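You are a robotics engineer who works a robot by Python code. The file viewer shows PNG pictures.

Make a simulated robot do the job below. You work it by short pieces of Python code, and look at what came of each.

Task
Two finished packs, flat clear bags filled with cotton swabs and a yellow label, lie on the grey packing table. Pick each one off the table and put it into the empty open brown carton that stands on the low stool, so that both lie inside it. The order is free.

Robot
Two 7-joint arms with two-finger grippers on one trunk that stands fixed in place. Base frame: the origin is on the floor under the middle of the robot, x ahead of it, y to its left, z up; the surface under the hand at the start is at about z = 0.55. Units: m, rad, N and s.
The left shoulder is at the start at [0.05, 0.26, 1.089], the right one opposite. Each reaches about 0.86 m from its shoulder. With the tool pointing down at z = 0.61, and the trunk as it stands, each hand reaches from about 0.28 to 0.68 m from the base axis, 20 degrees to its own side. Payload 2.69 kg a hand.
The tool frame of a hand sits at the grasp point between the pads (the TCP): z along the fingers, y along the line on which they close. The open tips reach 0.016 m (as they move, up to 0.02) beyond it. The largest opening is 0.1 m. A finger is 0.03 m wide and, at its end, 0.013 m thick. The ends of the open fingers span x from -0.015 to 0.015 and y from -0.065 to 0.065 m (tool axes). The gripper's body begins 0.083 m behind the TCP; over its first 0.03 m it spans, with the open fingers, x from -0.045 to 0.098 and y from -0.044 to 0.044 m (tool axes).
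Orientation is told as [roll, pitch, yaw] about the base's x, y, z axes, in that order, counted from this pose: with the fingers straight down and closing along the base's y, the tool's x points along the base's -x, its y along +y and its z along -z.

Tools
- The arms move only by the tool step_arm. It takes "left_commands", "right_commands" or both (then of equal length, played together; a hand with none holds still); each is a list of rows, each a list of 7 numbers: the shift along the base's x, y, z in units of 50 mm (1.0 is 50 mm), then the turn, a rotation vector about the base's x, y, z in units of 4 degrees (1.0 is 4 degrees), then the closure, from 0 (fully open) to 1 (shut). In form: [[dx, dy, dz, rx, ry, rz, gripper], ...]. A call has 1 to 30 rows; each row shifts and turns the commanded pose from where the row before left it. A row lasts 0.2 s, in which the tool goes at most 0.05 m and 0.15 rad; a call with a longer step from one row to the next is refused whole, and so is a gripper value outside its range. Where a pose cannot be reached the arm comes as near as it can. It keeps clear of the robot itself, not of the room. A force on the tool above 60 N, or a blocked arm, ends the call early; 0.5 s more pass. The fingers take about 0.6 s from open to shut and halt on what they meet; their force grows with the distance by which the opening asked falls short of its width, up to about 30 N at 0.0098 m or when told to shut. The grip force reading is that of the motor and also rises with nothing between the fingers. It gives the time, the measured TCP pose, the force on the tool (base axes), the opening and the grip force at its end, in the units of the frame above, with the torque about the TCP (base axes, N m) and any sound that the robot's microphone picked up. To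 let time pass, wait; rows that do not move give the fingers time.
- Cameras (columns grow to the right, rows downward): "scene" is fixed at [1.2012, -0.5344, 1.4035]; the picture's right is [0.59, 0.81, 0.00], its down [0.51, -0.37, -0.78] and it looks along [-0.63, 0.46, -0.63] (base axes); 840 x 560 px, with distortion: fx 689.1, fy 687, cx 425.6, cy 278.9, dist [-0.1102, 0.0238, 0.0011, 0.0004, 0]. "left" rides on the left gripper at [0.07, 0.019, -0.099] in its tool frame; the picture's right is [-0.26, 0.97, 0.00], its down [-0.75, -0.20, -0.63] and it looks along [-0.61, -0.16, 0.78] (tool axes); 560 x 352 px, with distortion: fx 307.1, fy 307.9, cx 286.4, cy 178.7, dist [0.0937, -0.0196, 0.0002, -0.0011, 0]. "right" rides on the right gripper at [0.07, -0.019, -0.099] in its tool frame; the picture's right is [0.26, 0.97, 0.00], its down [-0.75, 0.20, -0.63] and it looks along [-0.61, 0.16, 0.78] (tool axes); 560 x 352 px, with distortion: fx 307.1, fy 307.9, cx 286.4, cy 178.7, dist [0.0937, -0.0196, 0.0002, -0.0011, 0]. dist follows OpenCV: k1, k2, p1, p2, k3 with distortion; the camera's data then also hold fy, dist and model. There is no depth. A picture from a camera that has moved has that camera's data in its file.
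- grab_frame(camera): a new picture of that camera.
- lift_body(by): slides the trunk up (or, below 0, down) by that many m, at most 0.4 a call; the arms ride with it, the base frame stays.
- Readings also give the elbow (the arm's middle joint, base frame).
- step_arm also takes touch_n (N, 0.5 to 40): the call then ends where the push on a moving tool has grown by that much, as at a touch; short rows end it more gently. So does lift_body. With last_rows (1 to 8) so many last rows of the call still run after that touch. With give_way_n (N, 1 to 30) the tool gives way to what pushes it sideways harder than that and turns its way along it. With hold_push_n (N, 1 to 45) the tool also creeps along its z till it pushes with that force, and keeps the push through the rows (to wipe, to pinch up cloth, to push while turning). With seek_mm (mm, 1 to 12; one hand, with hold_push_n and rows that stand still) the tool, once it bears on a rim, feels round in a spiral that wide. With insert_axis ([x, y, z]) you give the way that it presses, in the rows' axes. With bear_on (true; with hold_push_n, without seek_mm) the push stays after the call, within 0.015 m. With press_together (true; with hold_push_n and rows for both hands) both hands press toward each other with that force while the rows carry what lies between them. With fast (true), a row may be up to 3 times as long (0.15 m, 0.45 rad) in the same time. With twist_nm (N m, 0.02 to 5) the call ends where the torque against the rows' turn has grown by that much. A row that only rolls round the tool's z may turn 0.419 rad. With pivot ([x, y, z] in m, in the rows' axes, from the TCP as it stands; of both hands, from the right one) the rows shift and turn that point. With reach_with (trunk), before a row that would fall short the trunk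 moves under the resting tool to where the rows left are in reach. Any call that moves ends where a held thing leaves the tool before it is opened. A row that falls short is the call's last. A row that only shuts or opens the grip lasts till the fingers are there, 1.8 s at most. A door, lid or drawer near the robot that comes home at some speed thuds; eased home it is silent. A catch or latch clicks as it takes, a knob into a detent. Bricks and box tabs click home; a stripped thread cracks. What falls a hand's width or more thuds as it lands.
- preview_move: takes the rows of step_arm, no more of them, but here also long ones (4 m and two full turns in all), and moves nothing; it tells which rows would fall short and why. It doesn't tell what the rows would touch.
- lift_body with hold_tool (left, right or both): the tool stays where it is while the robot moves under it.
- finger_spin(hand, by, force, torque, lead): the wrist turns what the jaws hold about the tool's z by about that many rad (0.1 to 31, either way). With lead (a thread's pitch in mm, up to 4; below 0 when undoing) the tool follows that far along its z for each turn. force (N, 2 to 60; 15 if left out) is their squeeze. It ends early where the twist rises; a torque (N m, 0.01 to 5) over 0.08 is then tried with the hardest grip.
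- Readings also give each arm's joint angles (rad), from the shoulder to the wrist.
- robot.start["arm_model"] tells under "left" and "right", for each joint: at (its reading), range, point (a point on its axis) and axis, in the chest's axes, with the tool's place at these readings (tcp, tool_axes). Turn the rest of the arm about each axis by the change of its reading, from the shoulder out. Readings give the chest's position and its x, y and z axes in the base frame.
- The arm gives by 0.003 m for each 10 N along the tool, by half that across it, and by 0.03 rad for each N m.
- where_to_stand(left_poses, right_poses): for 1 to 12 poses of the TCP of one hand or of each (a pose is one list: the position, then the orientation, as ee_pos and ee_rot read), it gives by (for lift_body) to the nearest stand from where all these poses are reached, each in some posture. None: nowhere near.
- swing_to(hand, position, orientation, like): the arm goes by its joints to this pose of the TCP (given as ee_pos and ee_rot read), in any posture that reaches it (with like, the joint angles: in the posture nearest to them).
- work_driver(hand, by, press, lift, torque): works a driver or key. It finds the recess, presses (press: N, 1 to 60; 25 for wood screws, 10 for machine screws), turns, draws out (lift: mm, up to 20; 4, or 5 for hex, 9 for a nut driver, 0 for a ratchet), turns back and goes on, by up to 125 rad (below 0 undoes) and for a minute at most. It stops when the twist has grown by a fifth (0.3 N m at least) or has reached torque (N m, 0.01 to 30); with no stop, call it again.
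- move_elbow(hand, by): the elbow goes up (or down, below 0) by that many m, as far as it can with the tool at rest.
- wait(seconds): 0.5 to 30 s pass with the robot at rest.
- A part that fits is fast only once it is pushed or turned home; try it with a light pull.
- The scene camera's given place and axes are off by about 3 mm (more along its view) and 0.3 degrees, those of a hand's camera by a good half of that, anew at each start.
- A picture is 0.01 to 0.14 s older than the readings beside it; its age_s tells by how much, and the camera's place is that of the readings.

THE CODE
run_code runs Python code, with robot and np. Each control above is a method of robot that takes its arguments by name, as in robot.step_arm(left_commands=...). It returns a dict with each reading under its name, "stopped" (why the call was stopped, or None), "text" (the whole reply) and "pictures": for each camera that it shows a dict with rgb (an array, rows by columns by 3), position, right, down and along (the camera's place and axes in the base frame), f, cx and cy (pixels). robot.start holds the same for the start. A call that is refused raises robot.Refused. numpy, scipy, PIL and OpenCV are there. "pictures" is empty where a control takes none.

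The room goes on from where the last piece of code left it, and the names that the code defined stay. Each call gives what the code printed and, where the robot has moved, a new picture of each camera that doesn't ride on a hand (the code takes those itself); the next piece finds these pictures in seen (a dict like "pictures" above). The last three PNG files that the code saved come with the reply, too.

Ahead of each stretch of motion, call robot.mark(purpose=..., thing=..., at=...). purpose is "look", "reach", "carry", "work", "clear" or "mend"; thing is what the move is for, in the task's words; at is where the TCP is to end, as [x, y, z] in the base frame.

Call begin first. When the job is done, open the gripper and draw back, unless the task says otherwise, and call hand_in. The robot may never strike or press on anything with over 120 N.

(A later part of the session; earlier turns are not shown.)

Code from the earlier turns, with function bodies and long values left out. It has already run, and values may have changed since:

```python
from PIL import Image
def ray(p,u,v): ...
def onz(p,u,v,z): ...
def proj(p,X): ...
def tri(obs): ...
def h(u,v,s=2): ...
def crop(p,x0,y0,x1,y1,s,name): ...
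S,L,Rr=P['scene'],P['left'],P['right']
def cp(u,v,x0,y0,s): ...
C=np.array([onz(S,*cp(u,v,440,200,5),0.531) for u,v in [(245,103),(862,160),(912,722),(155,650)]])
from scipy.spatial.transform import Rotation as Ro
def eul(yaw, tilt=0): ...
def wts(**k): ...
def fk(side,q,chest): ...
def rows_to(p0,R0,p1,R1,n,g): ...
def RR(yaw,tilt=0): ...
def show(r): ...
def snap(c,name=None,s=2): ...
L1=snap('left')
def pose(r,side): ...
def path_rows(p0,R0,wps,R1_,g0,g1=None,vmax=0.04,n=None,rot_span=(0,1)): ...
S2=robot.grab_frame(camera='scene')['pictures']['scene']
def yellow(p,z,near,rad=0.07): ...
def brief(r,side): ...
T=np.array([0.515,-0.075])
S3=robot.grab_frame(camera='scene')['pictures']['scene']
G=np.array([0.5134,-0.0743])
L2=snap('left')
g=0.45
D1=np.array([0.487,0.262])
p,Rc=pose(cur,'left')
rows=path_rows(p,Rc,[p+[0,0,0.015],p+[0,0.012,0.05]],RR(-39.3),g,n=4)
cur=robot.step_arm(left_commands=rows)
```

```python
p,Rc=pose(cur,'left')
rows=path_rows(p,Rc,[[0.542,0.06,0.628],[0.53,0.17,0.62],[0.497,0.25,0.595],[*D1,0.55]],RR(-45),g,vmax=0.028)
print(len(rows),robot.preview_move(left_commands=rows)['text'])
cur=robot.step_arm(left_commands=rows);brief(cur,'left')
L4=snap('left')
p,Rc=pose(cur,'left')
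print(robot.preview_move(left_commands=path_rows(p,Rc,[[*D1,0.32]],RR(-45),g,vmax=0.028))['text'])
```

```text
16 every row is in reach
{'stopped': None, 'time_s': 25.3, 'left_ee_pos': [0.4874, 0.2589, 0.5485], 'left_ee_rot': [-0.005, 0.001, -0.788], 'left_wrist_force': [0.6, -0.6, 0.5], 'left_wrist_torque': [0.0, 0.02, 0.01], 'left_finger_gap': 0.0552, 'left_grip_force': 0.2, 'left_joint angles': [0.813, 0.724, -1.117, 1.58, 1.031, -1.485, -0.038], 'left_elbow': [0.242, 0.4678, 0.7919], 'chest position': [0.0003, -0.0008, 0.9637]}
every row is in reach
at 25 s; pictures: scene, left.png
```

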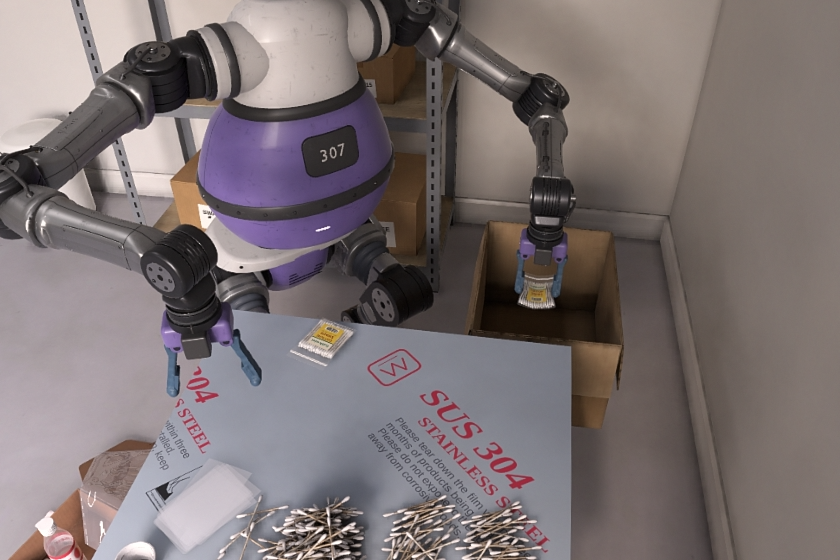

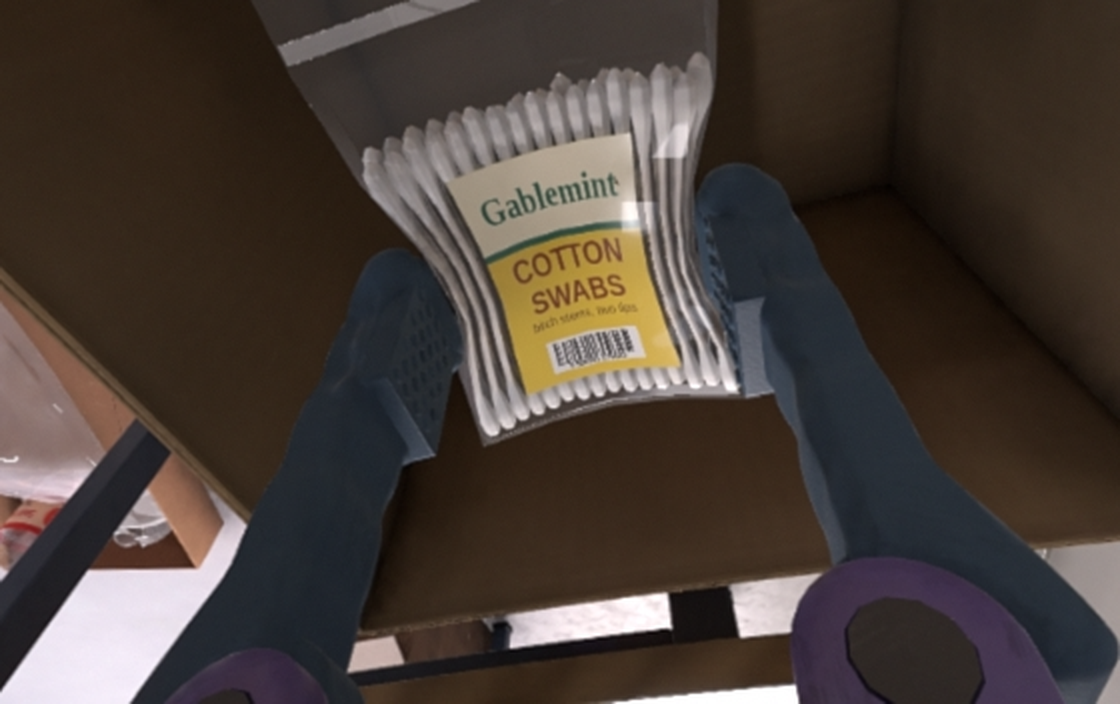

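```python
print('floor corner',tri([(L,*h(738,48)),(L1,*h(771,95)),(L4,*h(888,186))]))
print('rim corner',tri([(S,*cp(155,650,440,200,5)),(L4,*h(358,638))]))
cc=np.array([0.467,0.3083]);U=np.array([1,-1])/2**.5;V=np.array([1,1])/2**.5
def uv(X): return np.array([(X[:2]-cc)@U,(X[:2]-cc)@V,X[2]])
print('rim',[uv(onz(L4,*h(u,v),0.531)) for u,v in [(0,272),(245,520),(400,630),(820,572),(1100,541)]])
from scipy.optimize import least_squares
R0t=np.diag([-1.,1,-1])
def ik(side,pos,Rr_,q0,chest):
    def f(q):
        _,t,Rm=fk(side,q,chest)
        return np.r_[(t-pos)*10,Ro.from_matrix(Rm@(Rr_.as_matrix()@R0t).T).as_rotvec(),(q-q0)*0.01]
    return least_squares(f,q0).x
def rimdist(a,b):
    X=a+np.linspace(0,1,60)[:,None]*(b-a)
    Y=np.vstack([C[i]+np.linspace(0,1,80)[:,None]*(C[(i+1)%4]-C[i]) for i in range(4)])
    return np.linalg.norm(X[:,None]-Y[None],axis=2).min()
ch=np.array(cur['chest position'])
for D in (D1,[0.435,0.345]):
    q=np.array(cur['left_joint angles'])
    for z in np.linspace(0.55,0.31,7):
        q=ik('left',np.array([*D,z]),RR(-45),q,ch);pts,_,_=fk('left',q,ch)
        print(D,round(z,3),pts[3],round(rimdist(pts[3],pts[5]),3))
```

```text
floor corner (array([0.6853, 0.2799, 0.3019]), [np.float64(0.0014720054934995112), np.float64(0.001622318299396116), np.float64(0.0013613937189544652)])
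rim corner (array([0.4972, 0.0804, 0.5305]), [np.float64(0.0006610843382751417), np.float64(0.0006610843382752318)])
rim [array([ 0.0183, -0.1374,  0.531 ]), array([ 0.1073, -0.1395,  0.531 ]), array([ 0.181 , -0.1228,  0.531 ]), array([0.1806, 0.029 , 0.531 ]), array([0.1799, 0.1081, 0.531 ])]
[0.487 0.262] 0.55 [0.2429 0.4665 0.7928] 0.249
[0.487 0.262] 0.51 [0.2406 0.4569 0.7793] 0.22
[0.487 0.262] 0.47 [0.2394 0.4445 0.7657] 0.187
[0.487 0.262] 0.43 [0.2394 0.4287 0.7521] 0.159
[0.487 0.262] 0.39 [0.2407 0.4087 0.7386] 0.136
[0.487 0.262] 0.35 [0.2437 0.3825 0.7257] 0.117
[0.487 0.262] 0.31 [0.2499 0.3447 0.7144] 0.097
[0.435, 0.345] 0.55 [0.1815 0.5287 0.8243] 0.248
[0.435, 0.345] 0.51 [0.1828 0.5194 0.8088] 0.215
[0.435, 0.345] 0.47 [0.185  0.5078 0.7925] 0.183
[0.435, 0.345] 0.43 [0.188  0.4935 0.7755] 0.153
[0.435, 0.345] 0.39 [0.192  0.4759 0.7581] 0.124
[0.435, 0.345] 0.35 [0.1971 0.4539 0.7405] 0.099
[0.435, 0.345] 0.31 [0.2042 0.4251 0.7227] 0.08
at 25 s; pictures: none, as the robot has not moved
```

```python
p,Rc=pose(cur,'left')
D1=np.array([0.495,0.259])
rows=path_rows(p,Rc,[[*D1,0.345]],RR(-45),g,vmax=0.03)
print(robot.preview_move(left_commands=rows+[[0,0,-0.5,0,0,0,g]])['text'])
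cur=robot.step_arm(left_commands=rows);brief(cur,'left')
if cur['stopped'] is None:
    p,Rc=pose(cur,'left')
    cur=robot.step_arm(left_commands=path_rows(p,Rc,[[*D1,0.323]],RR(-45),g,n=3),touch_n=2.5);brief(cur,'left')
L5=snap('left')
```

```text
every row is in reach
{'stopped': None, 'time_s': 27.6, 'left_ee_pos': [0.4939, 0.2608, 0.346], 'left_ee_rot': [-0.001, -0.004, -0.789], 'left_wrist_force': [-0.6, 0.5, -0.6], 'left_wrist_torque': [-0.01, 0.0, 0.01], 'left_finger_gap': 0.0552, 'left_grip_force': 0.4, 'left_joint angles': [0.66, 0.403, -1.173, 0.874, 0.916, -1.04, -0.307], 'left_elbow': [0.2494, 0.3748, 0.7243], 'chest position': [0.0003, -0.0008, 0.9637]}
{'stopped': None, 'time_s': 29.0, 'left_ee_pos': [0.4953, 0.2607, 0.3241], 'left_ee_rot': [0.004, 0.005, -0.78], 'left_wrist_force': [0.2, 0.1, 0.2], 'left_wrist_torque': [0.03, -0.01, 0.03], 'left_finger_gap': 0.0552, 'left_grip_force': 0.1, 'left_joint angles': [0.663, 0.321, -1.169, 0.71, 0.92, -0.979, -0.365], 'left_elbow': [0.2523, 0.3503, 0.7179], 'chest position': [0.0003, -0.0008, 0.9637]}
at 29 s; pictures: scene, left.png
```

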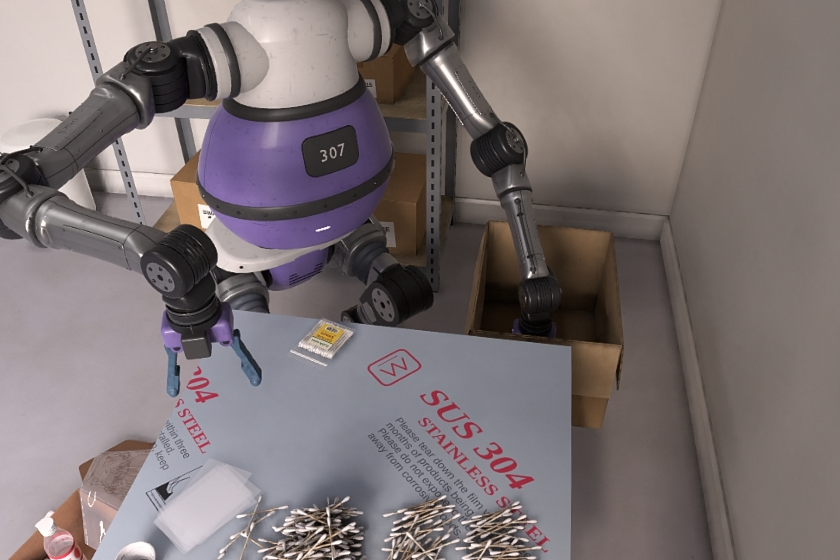

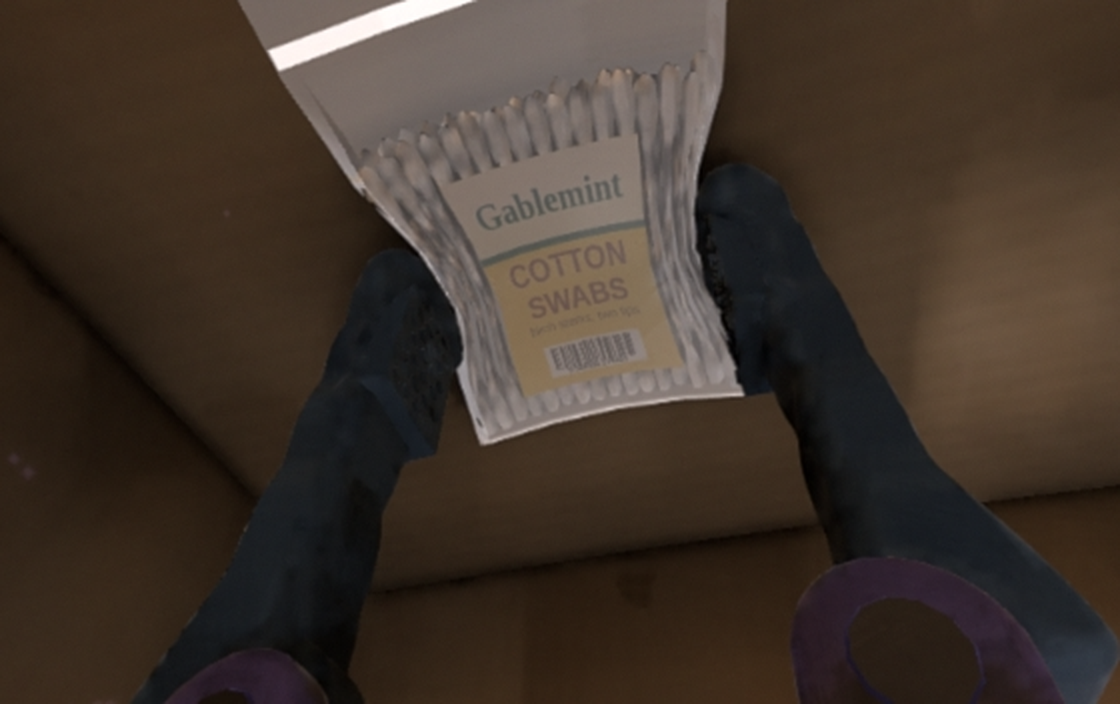

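```python
for z in (0.29,0.295,0.30,0.305): print(uv(onz(L5,*h(600,560),z)),uv(onz(L5,*h(130,372),z)))
robot.mark(purpose='clear',thing='first pack of cotton swabs',at=[0.49,0.245,0.59])
p,Rc=pose(cur,'left')
rows=[[0,0,0,0,0,0,0.08]]+path_rows(p,Rc,[p+[0,0,0.06],[0.494,0.258,0.52],[0.49,0.245,0.59]],RR(-45),0.08,0.0,vmax=0.04)
print(robot.preview_move(left_commands=rows)['text'])
cur=robot.step_arm(left_commands=rows);brief(cur,'left')
L6=snap('left')
S4=robot.grab_frame(camera='scene')['pictures']['scene'];print(yellow(S4,0.5595,[0.382,-0.158]))
GA=np.array([0.384,-0.1585])
p,Rc=pose(cur,'left')
rowsA=path_rows(p,Rc,[[0.485,0.17,0.625],[0.46,0.0,0.64],[0.40,-0.13,0.62],[*GA,0.587]],RR(-63),0.0)
print(len(rowsA),robot.preview_move(left_commands=rowsA+[[0,0,-0.36,0,0,0,0]])['text'])
```

```text
[ 0.1861 -0.037   0.29  ] [ 0.0644 -0.1397  0.29  ]
[ 0.1786 -0.0354  0.295 ] [ 0.0615 -0.1343  0.295 ]
[ 0.1711 -0.0339  0.3   ] [ 0.0585 -0.1289  0.3   ]
[ 0.1636 -0.0323  0.305 ] [ 0.0556 -0.1234  0.305 ]
every row is in reach
{'stopped': None, 'time_s': 32.0, 'left_ee_pos': [0.4924, 0.2428, 0.5876], 'left_ee_rot': [0.0, 0.001, -0.785], 'left_wrist_force': [1.0, -0.3, 0.4], 'left_wrist_torque': [-0.02, 0.01, 0.0], 'left_finger_gap': 0.0991, 'left_grip_force': 0.0, 'left_joint angles': [0.869, 0.705, -1.098, 1.637, 1.056, -1.581, 0.017], 'left_elbow': [0.2558, 0.4608, 0.8025], 'chest position': [0.0003, -0.0008, 0.9639]}
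(array([ 0.3799, -0.1509]), 41.8, 36.7, 24.4)
14 every row is in reach
at 32 s; pictures: scene, left.png
```

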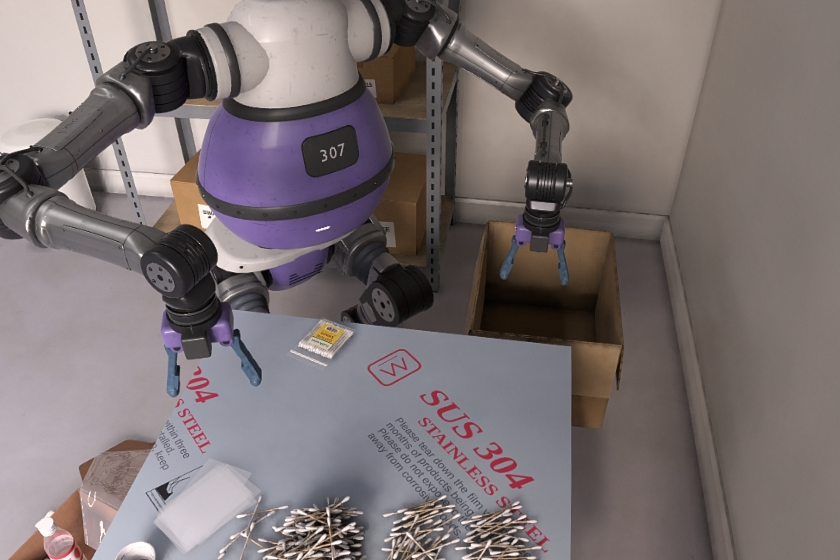

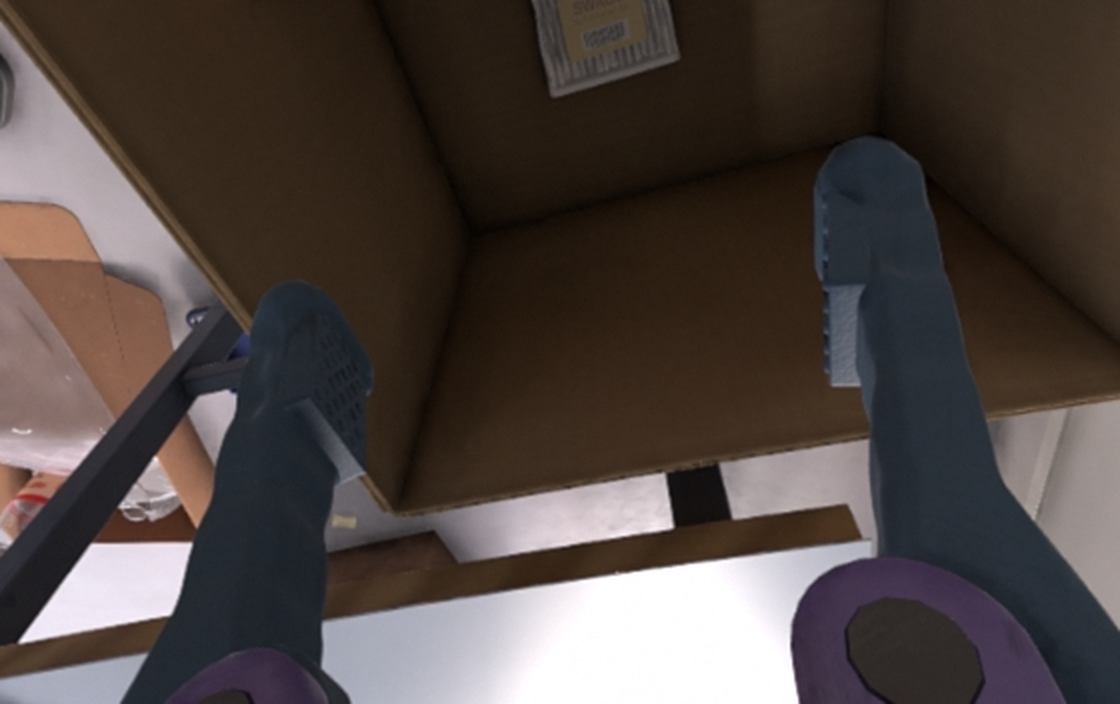

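```python
robot.mark(purpose='reach',thing='second pack of cotton swabs',at=[*GA,0.57])
cur=robot.step_arm(left_commands=rowsA);brief(cur,'left')
L7=snap('left');print(yellow(L7,0.5595,GA))
```

```text
{'stopped': None, 'time_s': 35.3, 'left_ee_pos': [0.3836, -0.1577, 0.589], 'left_ee_rot': [0.001, 0.002, -1.104], 'left_wrist_force': [-1.3, -1.2, -0.2], 'left_wrist_torque': [0.0, -0.02, 0.01], 'left_finger_gap': 0.0991, 'left_grip_force': 0.0, 'left_joint angles': [0.946, -0.269, -1.384, 1.187, 0.878, -1.642, 0.269], 'left_elbow': [0.3063, 0.1518, 0.7858], 'chest position': [0.0003, -0.0008, 0.9637]}
(array([ 0.3782, -0.1481]), 45.0, 38.2, 26.4)
at 35 s; pictures: scene, left.png
```

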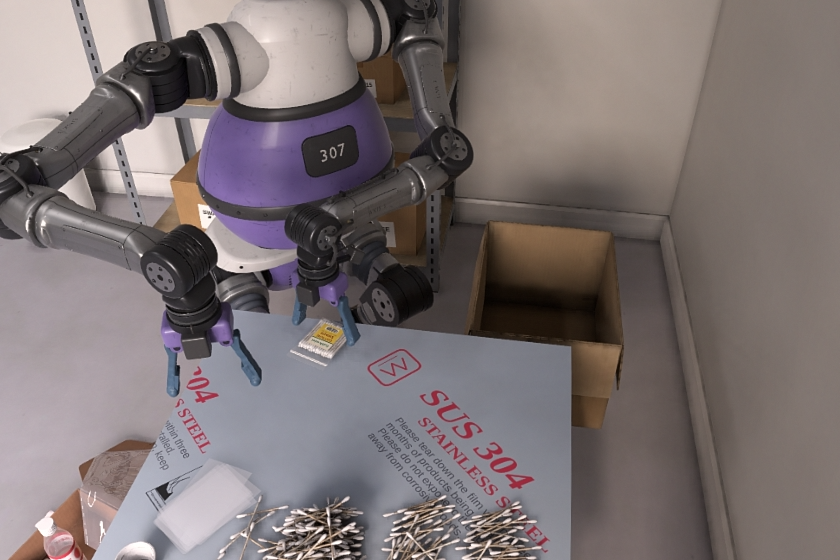

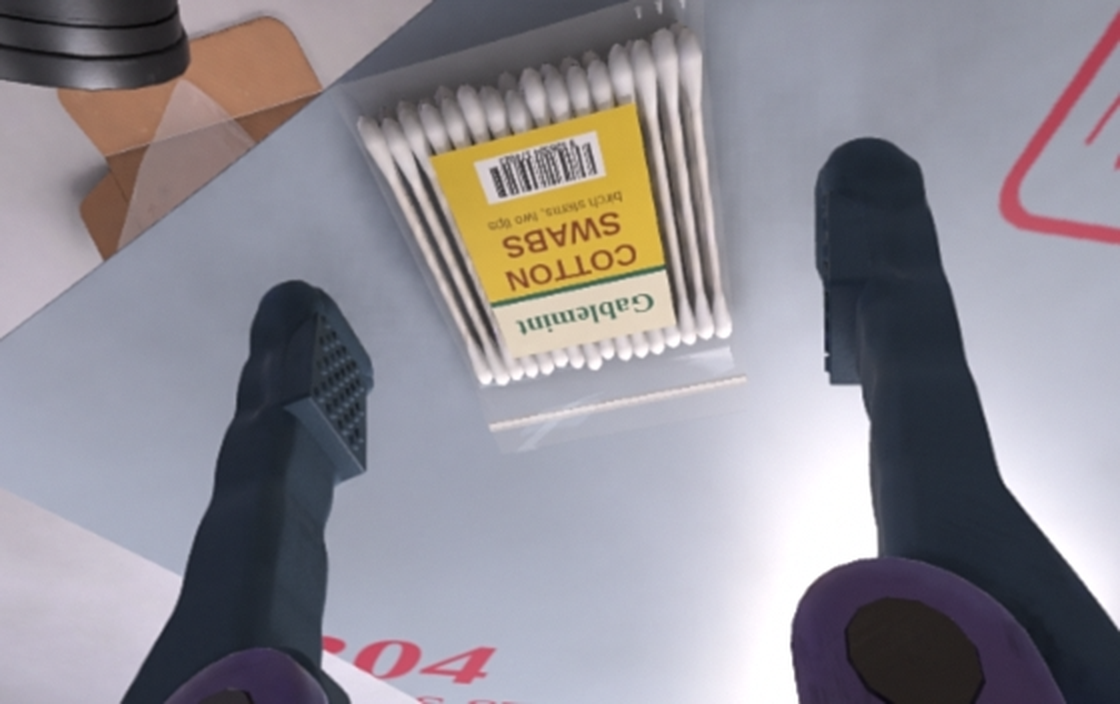

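```python
p,Rc=pose(cur,'left')
rows=path_rows(p,Rc,[[0.383,-0.1575,0.569]],RR(-63.4),0.0,0.05,n=3)
cur=robot.step_arm(left_commands=rows,touch_n=4);brief(cur,'left')
g=0.42
cur=robot.step_arm(left_commands=[[0,0,0,0,0,0,g]]);brief(cur,'left')
snap('left','a.png')
D2=cc-0.045*U+0.025*V;print(D2)
robot.mark(purpose='carry',thing='second pack of cotton swabs',at=[*D2,0.325])
p,Rc=pose(cur,'left')
rows=path_rows(p,Rc,[p+[0,0,0.015],p+[0.01,0.01,0.05]],RR(-63),g,n=4)
cur=robot.step_arm(left_commands=rows);brief(cur,'left')
L8=snap('left')
```

```text
{'stopped': None, 'time_s': 36.6, 'left_ee_pos': [0.3827, -0.1569, 0.5671], 'left_ee_rot': [0.0, 0.002, -1.101], 'left_wrist_force': [0.0, 0.1, 0.0], 'left_wrist_torque': [-0.03, 0.01, -0.02], 'left_finger_gap': 0.0953, 'left_grip_force': 0.1, 'left_joint angles': [0.934, -0.269, -1.421, 1.154, 0.881, -1.592, 0.267], 'left_elbow': [0.303, 0.155, 0.7784], 'chest position': [-0.0002, 0.0003, 0.9631]}
{'stopped': None, 'time_s': 41.9, 'left_ee_pos': [0.3826, -0.1577, 0.5694], 'left_ee_rot': [0.0, 0.0, -1.101], 'left_wrist_force': [-1.9, -0.7, 3.9], 'left_mean force': [-1.1, -0.56, 3.15], 'left_wrist_torque': [0.04, 0.01, 0.05], 'left_finger_gap': 0.058, 'left_grip_force': 0.0, 'left_joint angles': [0.934, -0.271, -1.421, 1.157, 0.881, -1.595, 0.269], 'left_elbow': [0.3025, 0.155, 0.7827], 'chest position': [-0.0004, 0.0003, 0.9631]}
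[0.4529 0.3578]
{'stopped': None, 'time_s': 43.5, 'left_ee_pos': [0.3925, -0.1478, 0.6192], 'left_ee_rot': [-0.002, 0.0, -1.101], 'left_wrist_force': [0.6, -0.7, 0.5], 'left_wrist_torque': [-0.02, 0.02, -0.05], 'left_finger_gap': 0.058, 'left_grip_force': 0.3, 'left_joint angles': [0.997, -0.241, -1.351, 1.25, 0.925, -1.698, 0.283], 'left_elbow': [0.3172, 0.1634, 0.7946], 'chest position': [-0.0002, 0.0003, 0.963]}
at 44 s; pictures: scene, a.png, left.png
```

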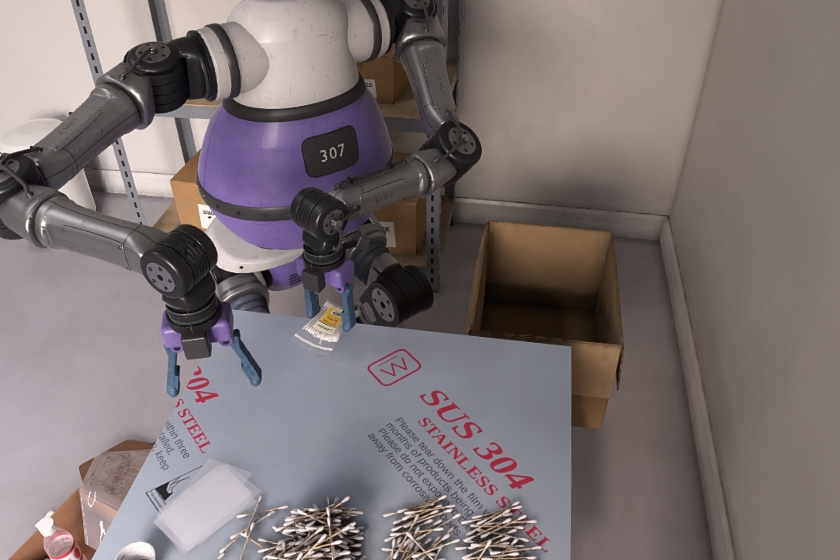

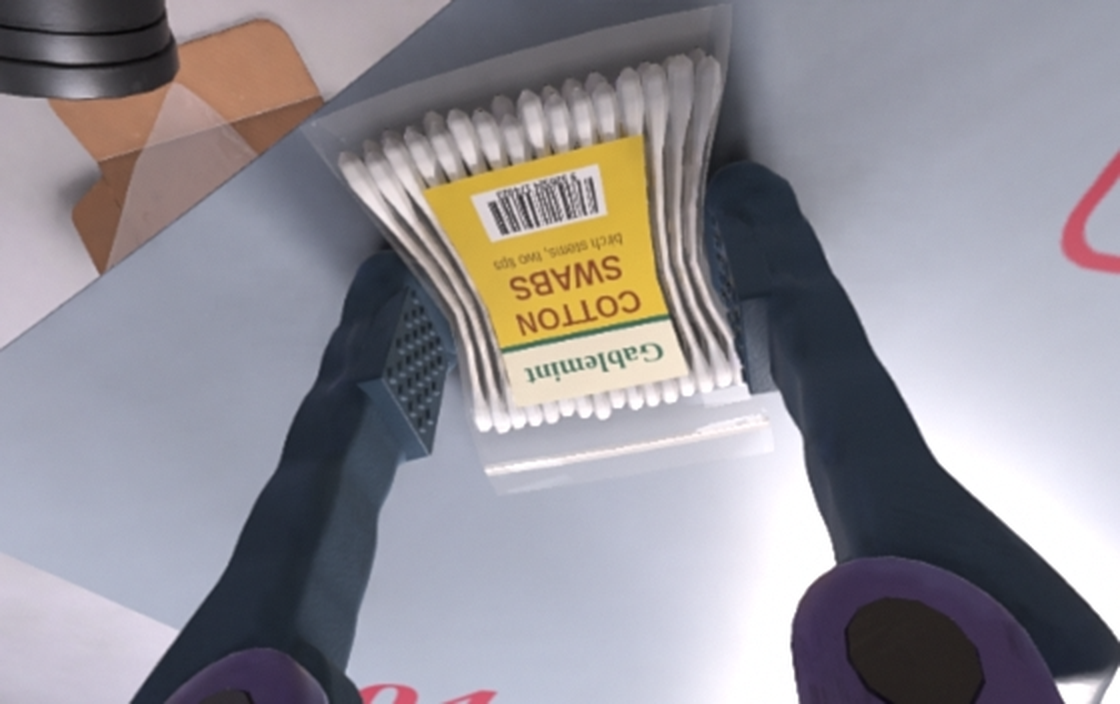

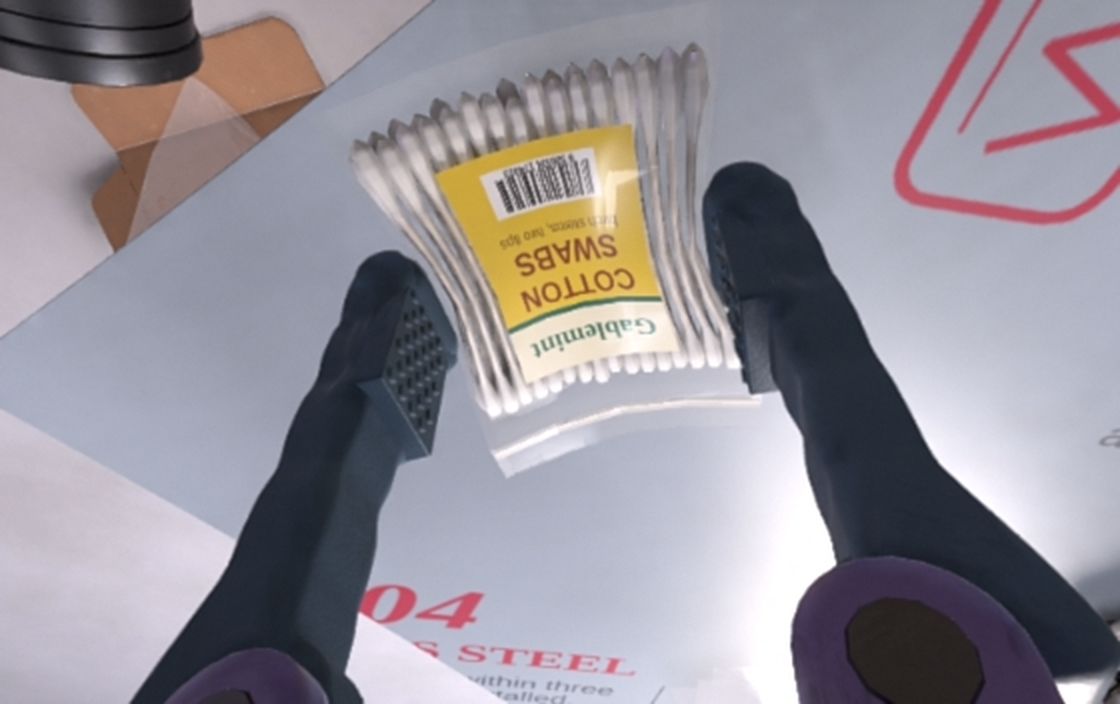

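```python
p,Rc=pose(cur,'left')
rows=path_rows(p,Rc,[[0.47,-0.045,0.628],[0.525,0.07,0.628],[0.512,0.19,0.618],[0.468,0.315,0.575],[*D2,0.475]],RR(-45),g,vmax=0.028,rot_span=(0,0.7))
print(len(rows),robot.preview_move(left_commands=rows)['text'])
cur=robot.step_arm(left_commands=rows);brief(cur,'left')
L9=snap('left')
S5=robot.grab_frame(camera='scene')['pictures']['scene'];crop(S5,440,140,660,400,4,'c.png')
q=np.array(cur['left_joint angles']);ch=np.array(cur['chest position'])
for z in np.linspace(0.475,0.32,5):
    q=ik('left',np.array([*D2,z]),RR(-45),q,ch);pts,_,_=fk('left',q,ch)
    print(round(z,3),pts[3],round(rimdist(pts[3],pts[5]),3))
```

```text
25 every row is in reach
{'stopped': None, 'time_s': 48.9, 'left_ee_pos': [0.4518, 0.3577, 0.4736], 'left_ee_rot': [0.001, -0.008, -0.786], 'left_wrist_force': [-0.3, -0.5, 0.4], 'left_wrist_torque': [0.01, 0.0, 0.02], 'left_finger_gap': 0.058, 'left_grip_force': 0.1, 'left_joint angles': [0.635, 0.89, -1.101, 1.504, 1.031, -1.236, -0.22], 'left_elbow': [0.1904, 0.5027, 0.7889], 'chest position': [-0.0007, -0.0004, 0.964]}
0.475 [0.19   0.5038 0.7912] 0.187
0.436 [0.1931 0.4897 0.7752] 0.158
0.397 [0.1974 0.4723 0.7588] 0.131
0.359 [0.2031 0.4505 0.7422] 0.107
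0.32 [0.2111 0.4218 0.7257] 0.089
at 49 s; pictures: scene, left.png, c.png
```

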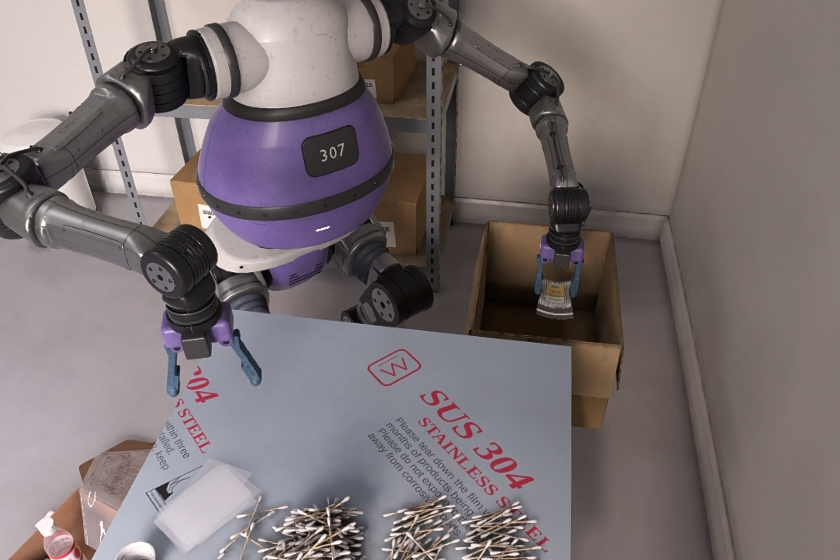

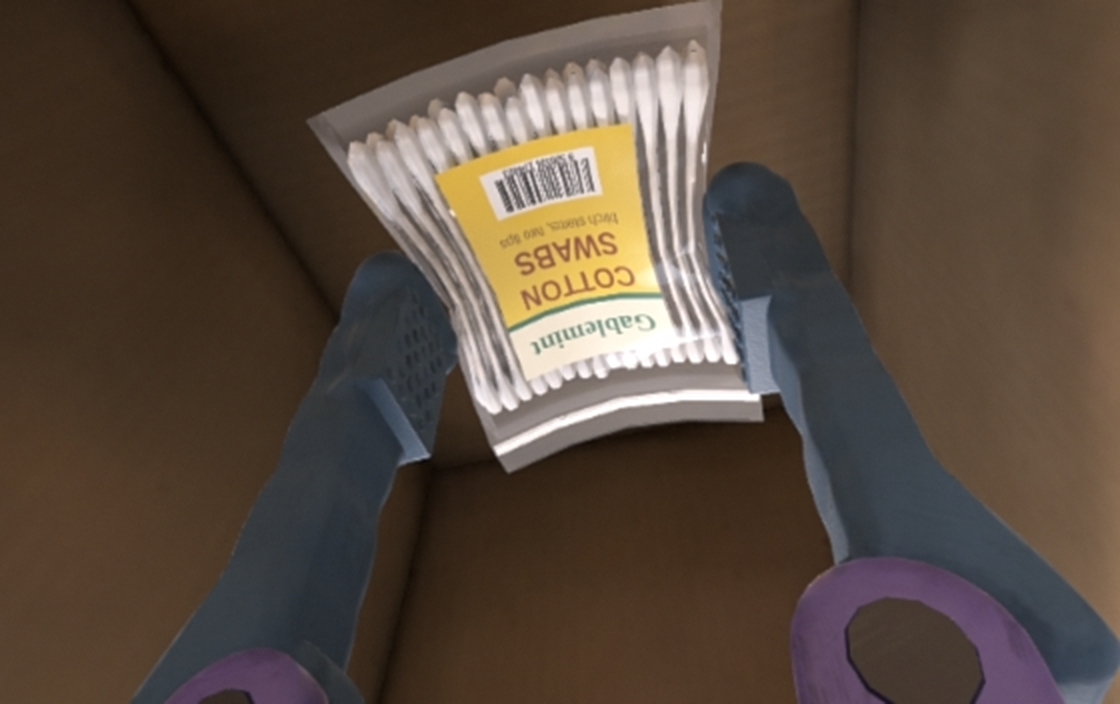

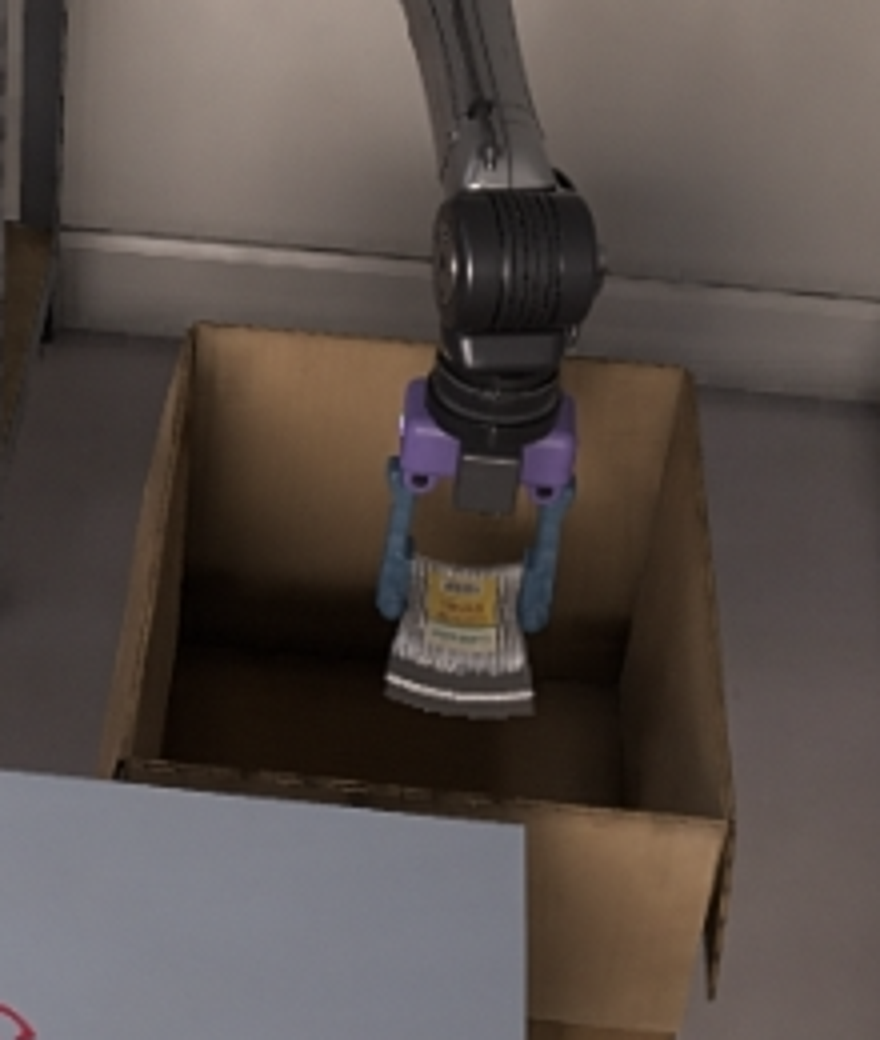

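```python
p,Rc=pose(cur,'left')
rows=path_rows(p,Rc,[[*D2,0.345]],RR(-45),g,vmax=0.028)
print(robot.preview_move(left_commands=rows+[[0,0,-0.5,0,0,0,g]])['text'])
cur=robot.step_arm(left_commands=rows);brief(cur,'left')
if cur['stopped'] is None:
    p,Rc=pose(cur,'left')
    cur=robot.step_arm(left_commands=path_rows(p,Rc,[[*D2,0.323]],RR(-45),g,n=3),touch_n=2.5);brief(cur,'left')
L10=snap('left')
```

```text
every row is in reach
{'stopped': None, 'time_s': 50.7, 'left_ee_pos': [0.4531, 0.3573, 0.3446], 'left_ee_rot': [-0.004, 0.002, -0.786], 'left_wrist_force': [-0.3, -0.2, -0.1], 'left_wrist_torque': [-0.01, 0.0, 0.01], 'left_finger_gap': 0.058, 'left_grip_force': 0.2, 'left_joint angles': [0.576, 0.635, -1.161, 1.019, 1.002, -0.984, -0.394], 'left_elbow': [0.2064, 0.4407, 0.7377], 'chest position': [-0.0007, -0.0004, 0.9639]}
{'stopped': None, 'time_s': 51.9, 'left_ee_pos': [0.4533, 0.3584, 0.3248], 'left_ee_rot': [0.003, 0.004, -0.786], 'left_wrist_force': [0.5, -0.4, 0.1], 'left_wrist_torque': [-0.03, 0.03, 0.01], 'left_finger_gap': 0.0583, 'left_grip_force': 0.4, 'left_joint angles': [0.571, 0.581, -1.161, 0.913, 1.0, -0.935, -0.44], 'left_elbow': [0.2092, 0.4262, 0.729], 'chest position': [-0.0007, -0.0004, 0.9639]}
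at 52 s; pictures: scene, left.png
```

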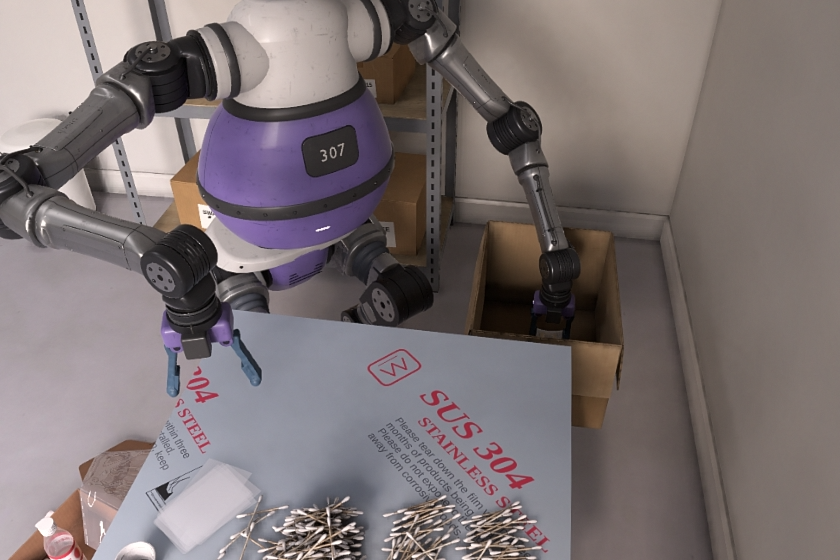

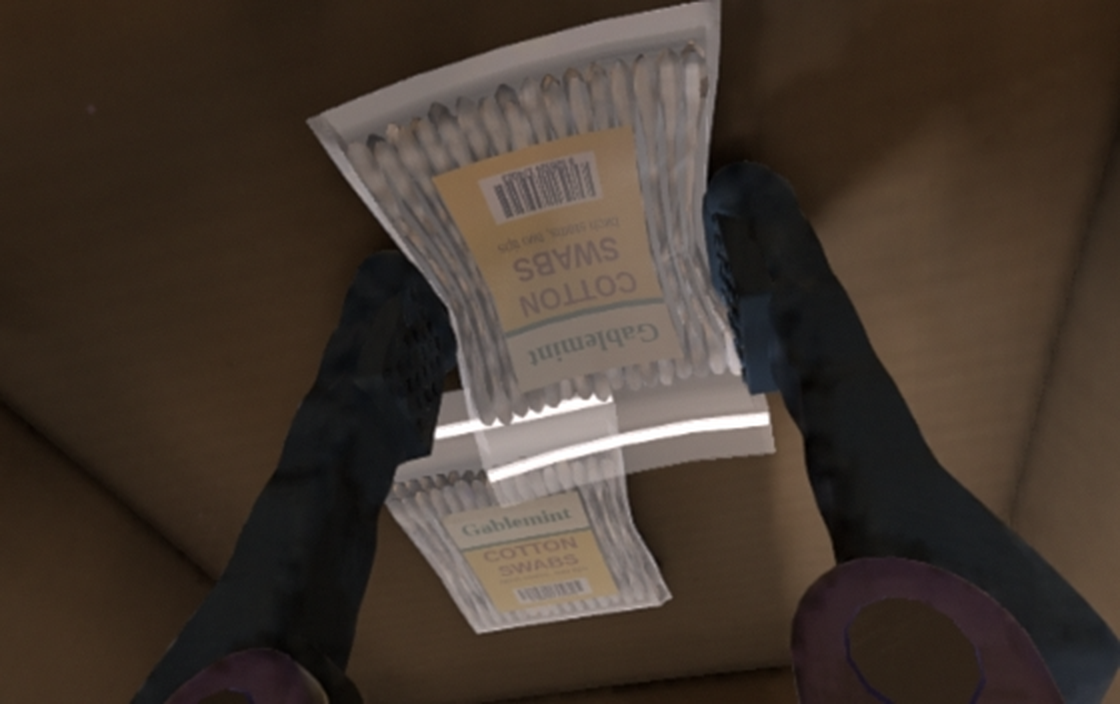

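```python
robot.mark(purpose='clear',thing='second pack of cotton swabs',at=[0.385,0.41,0.68])
p,Rc=pose(cur,'left')
rows=[[0,0,0,0,0,0,0.06]]+path_rows(p,Rc,[p+[0,0,0.06],[*D2,0.52],[0.43,0.375,0.62],[0.385,0.41,0.68]],RR(-45),0.06,0.0,vmax=0.04)
print(robot.preview_move(left_commands=rows)['text'])
cur=robot.step_arm(left_commands=rows);print(cur['text'])
L11=snap('left')
S6=robot.grab_frame(camera='scene')['pictures']['scene']
Image.fromarray(np.clip(np.abs(S6['rgb'].astype(int)-S['rgb'].astype(int))*3,0,255).astype('uint8')).save('diff.png')
```

```text
every row is in reach
time_s: 55.6
left_ee_pos: [0.3847, 0.411, 0.6783]
left_ee_rot: [-0.004, -0.007, -0.786]
left_wrist_force: [-0.4, -0.6, -0.2]
left_wrist_torque: [-0.03, -0.01, 0.0]
left_finger_gap: 0.1
left_grip_force: 0.1
left_joint angles: [0.763, 1.379, -0.942, 2.037, 1.375, -1.475, -0.169]
left_elbow: [0.1151, 0.5825, 0.9169]
right_ee_pos: [0.5096, -0.3928, 0.7106]
right_ee_rot: [0.004, 0.001, -0.44]
right_wrist_force: [0.0, -0.3, 0.6]
right_wrist_torque: [0.01, -0.01, 0.0]
right_finger_gap: 0.0981
right_grip_force: 0.1
right_joint angles: [1.283, 1.059, -1.321, 1.602, -1.707, 1.567, -2.175]
right_elbow: [0.2209, -0.5367, 0.9154]
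left joints allow a turn about the tool's z of: [2.793, -3.142]
trunk travel left (down, up): [-0.022, 0.3]
chest position: [-0.0007, -0.0004, 0.9643]
chest axes: [[1.0, 0.0, 0.0], [0.0, 1.0, 0.0], [0.0, 0.0, 1.0]]
at 56 s; pictures: scene, left.png, diff.png
```

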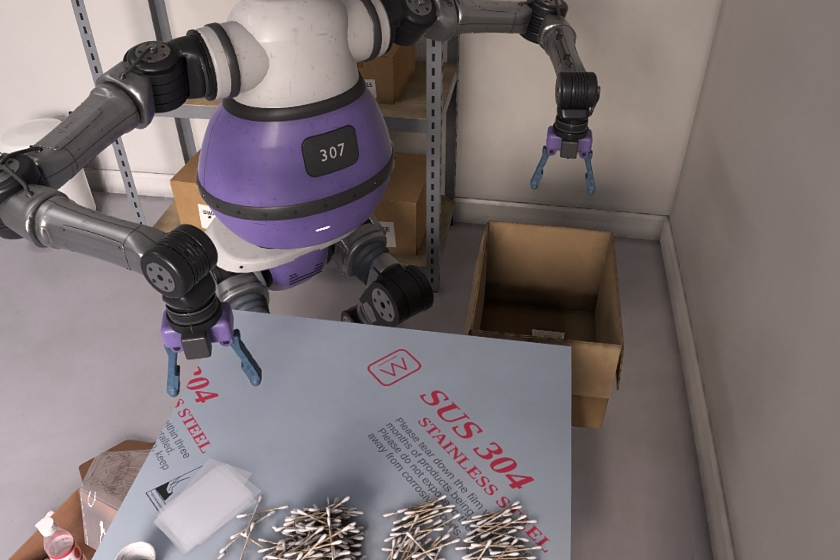

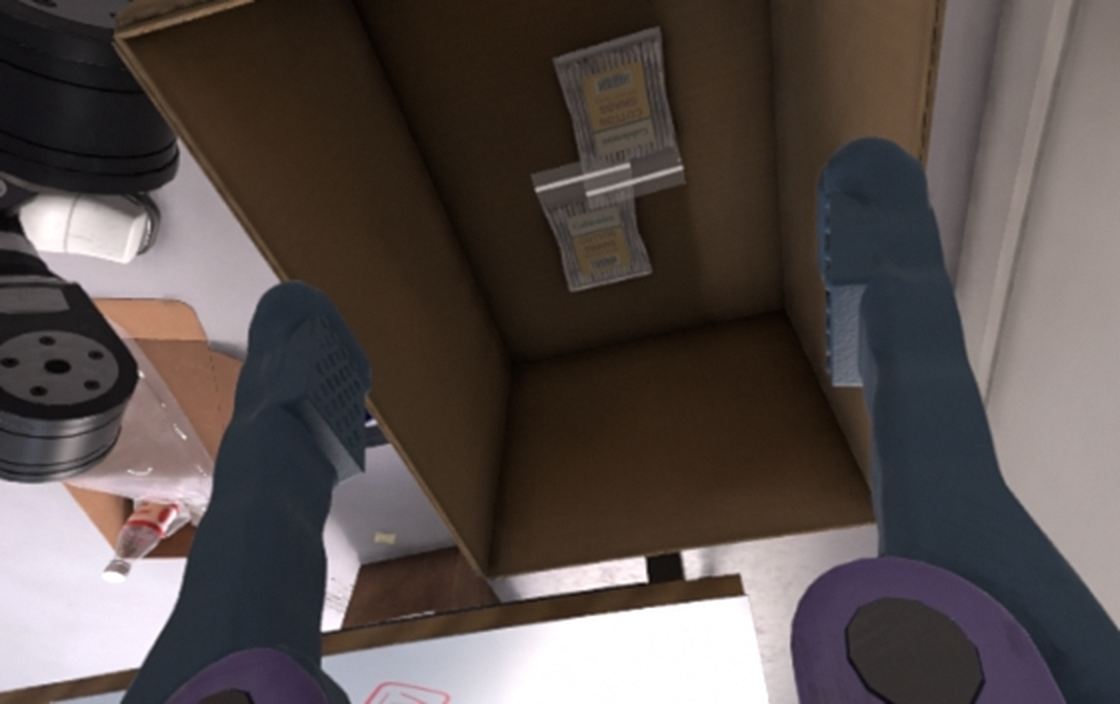

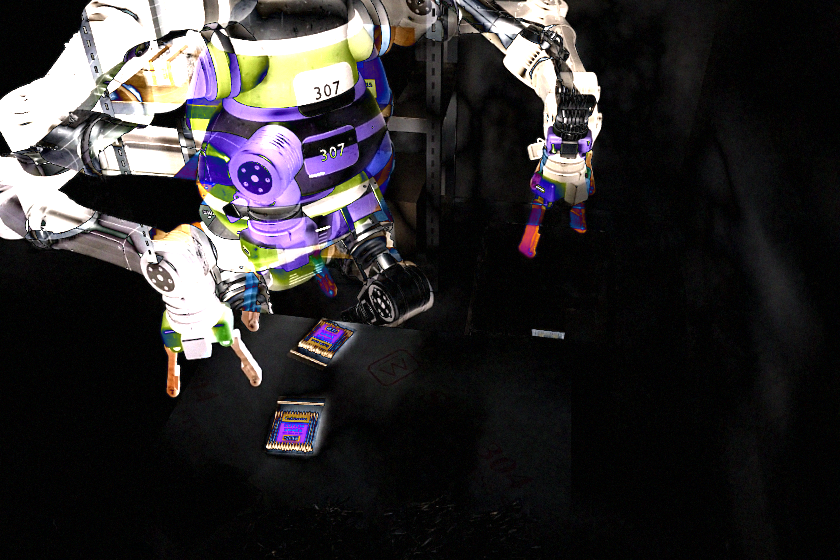

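Request:
hand_in()

```text
Handed in.
```

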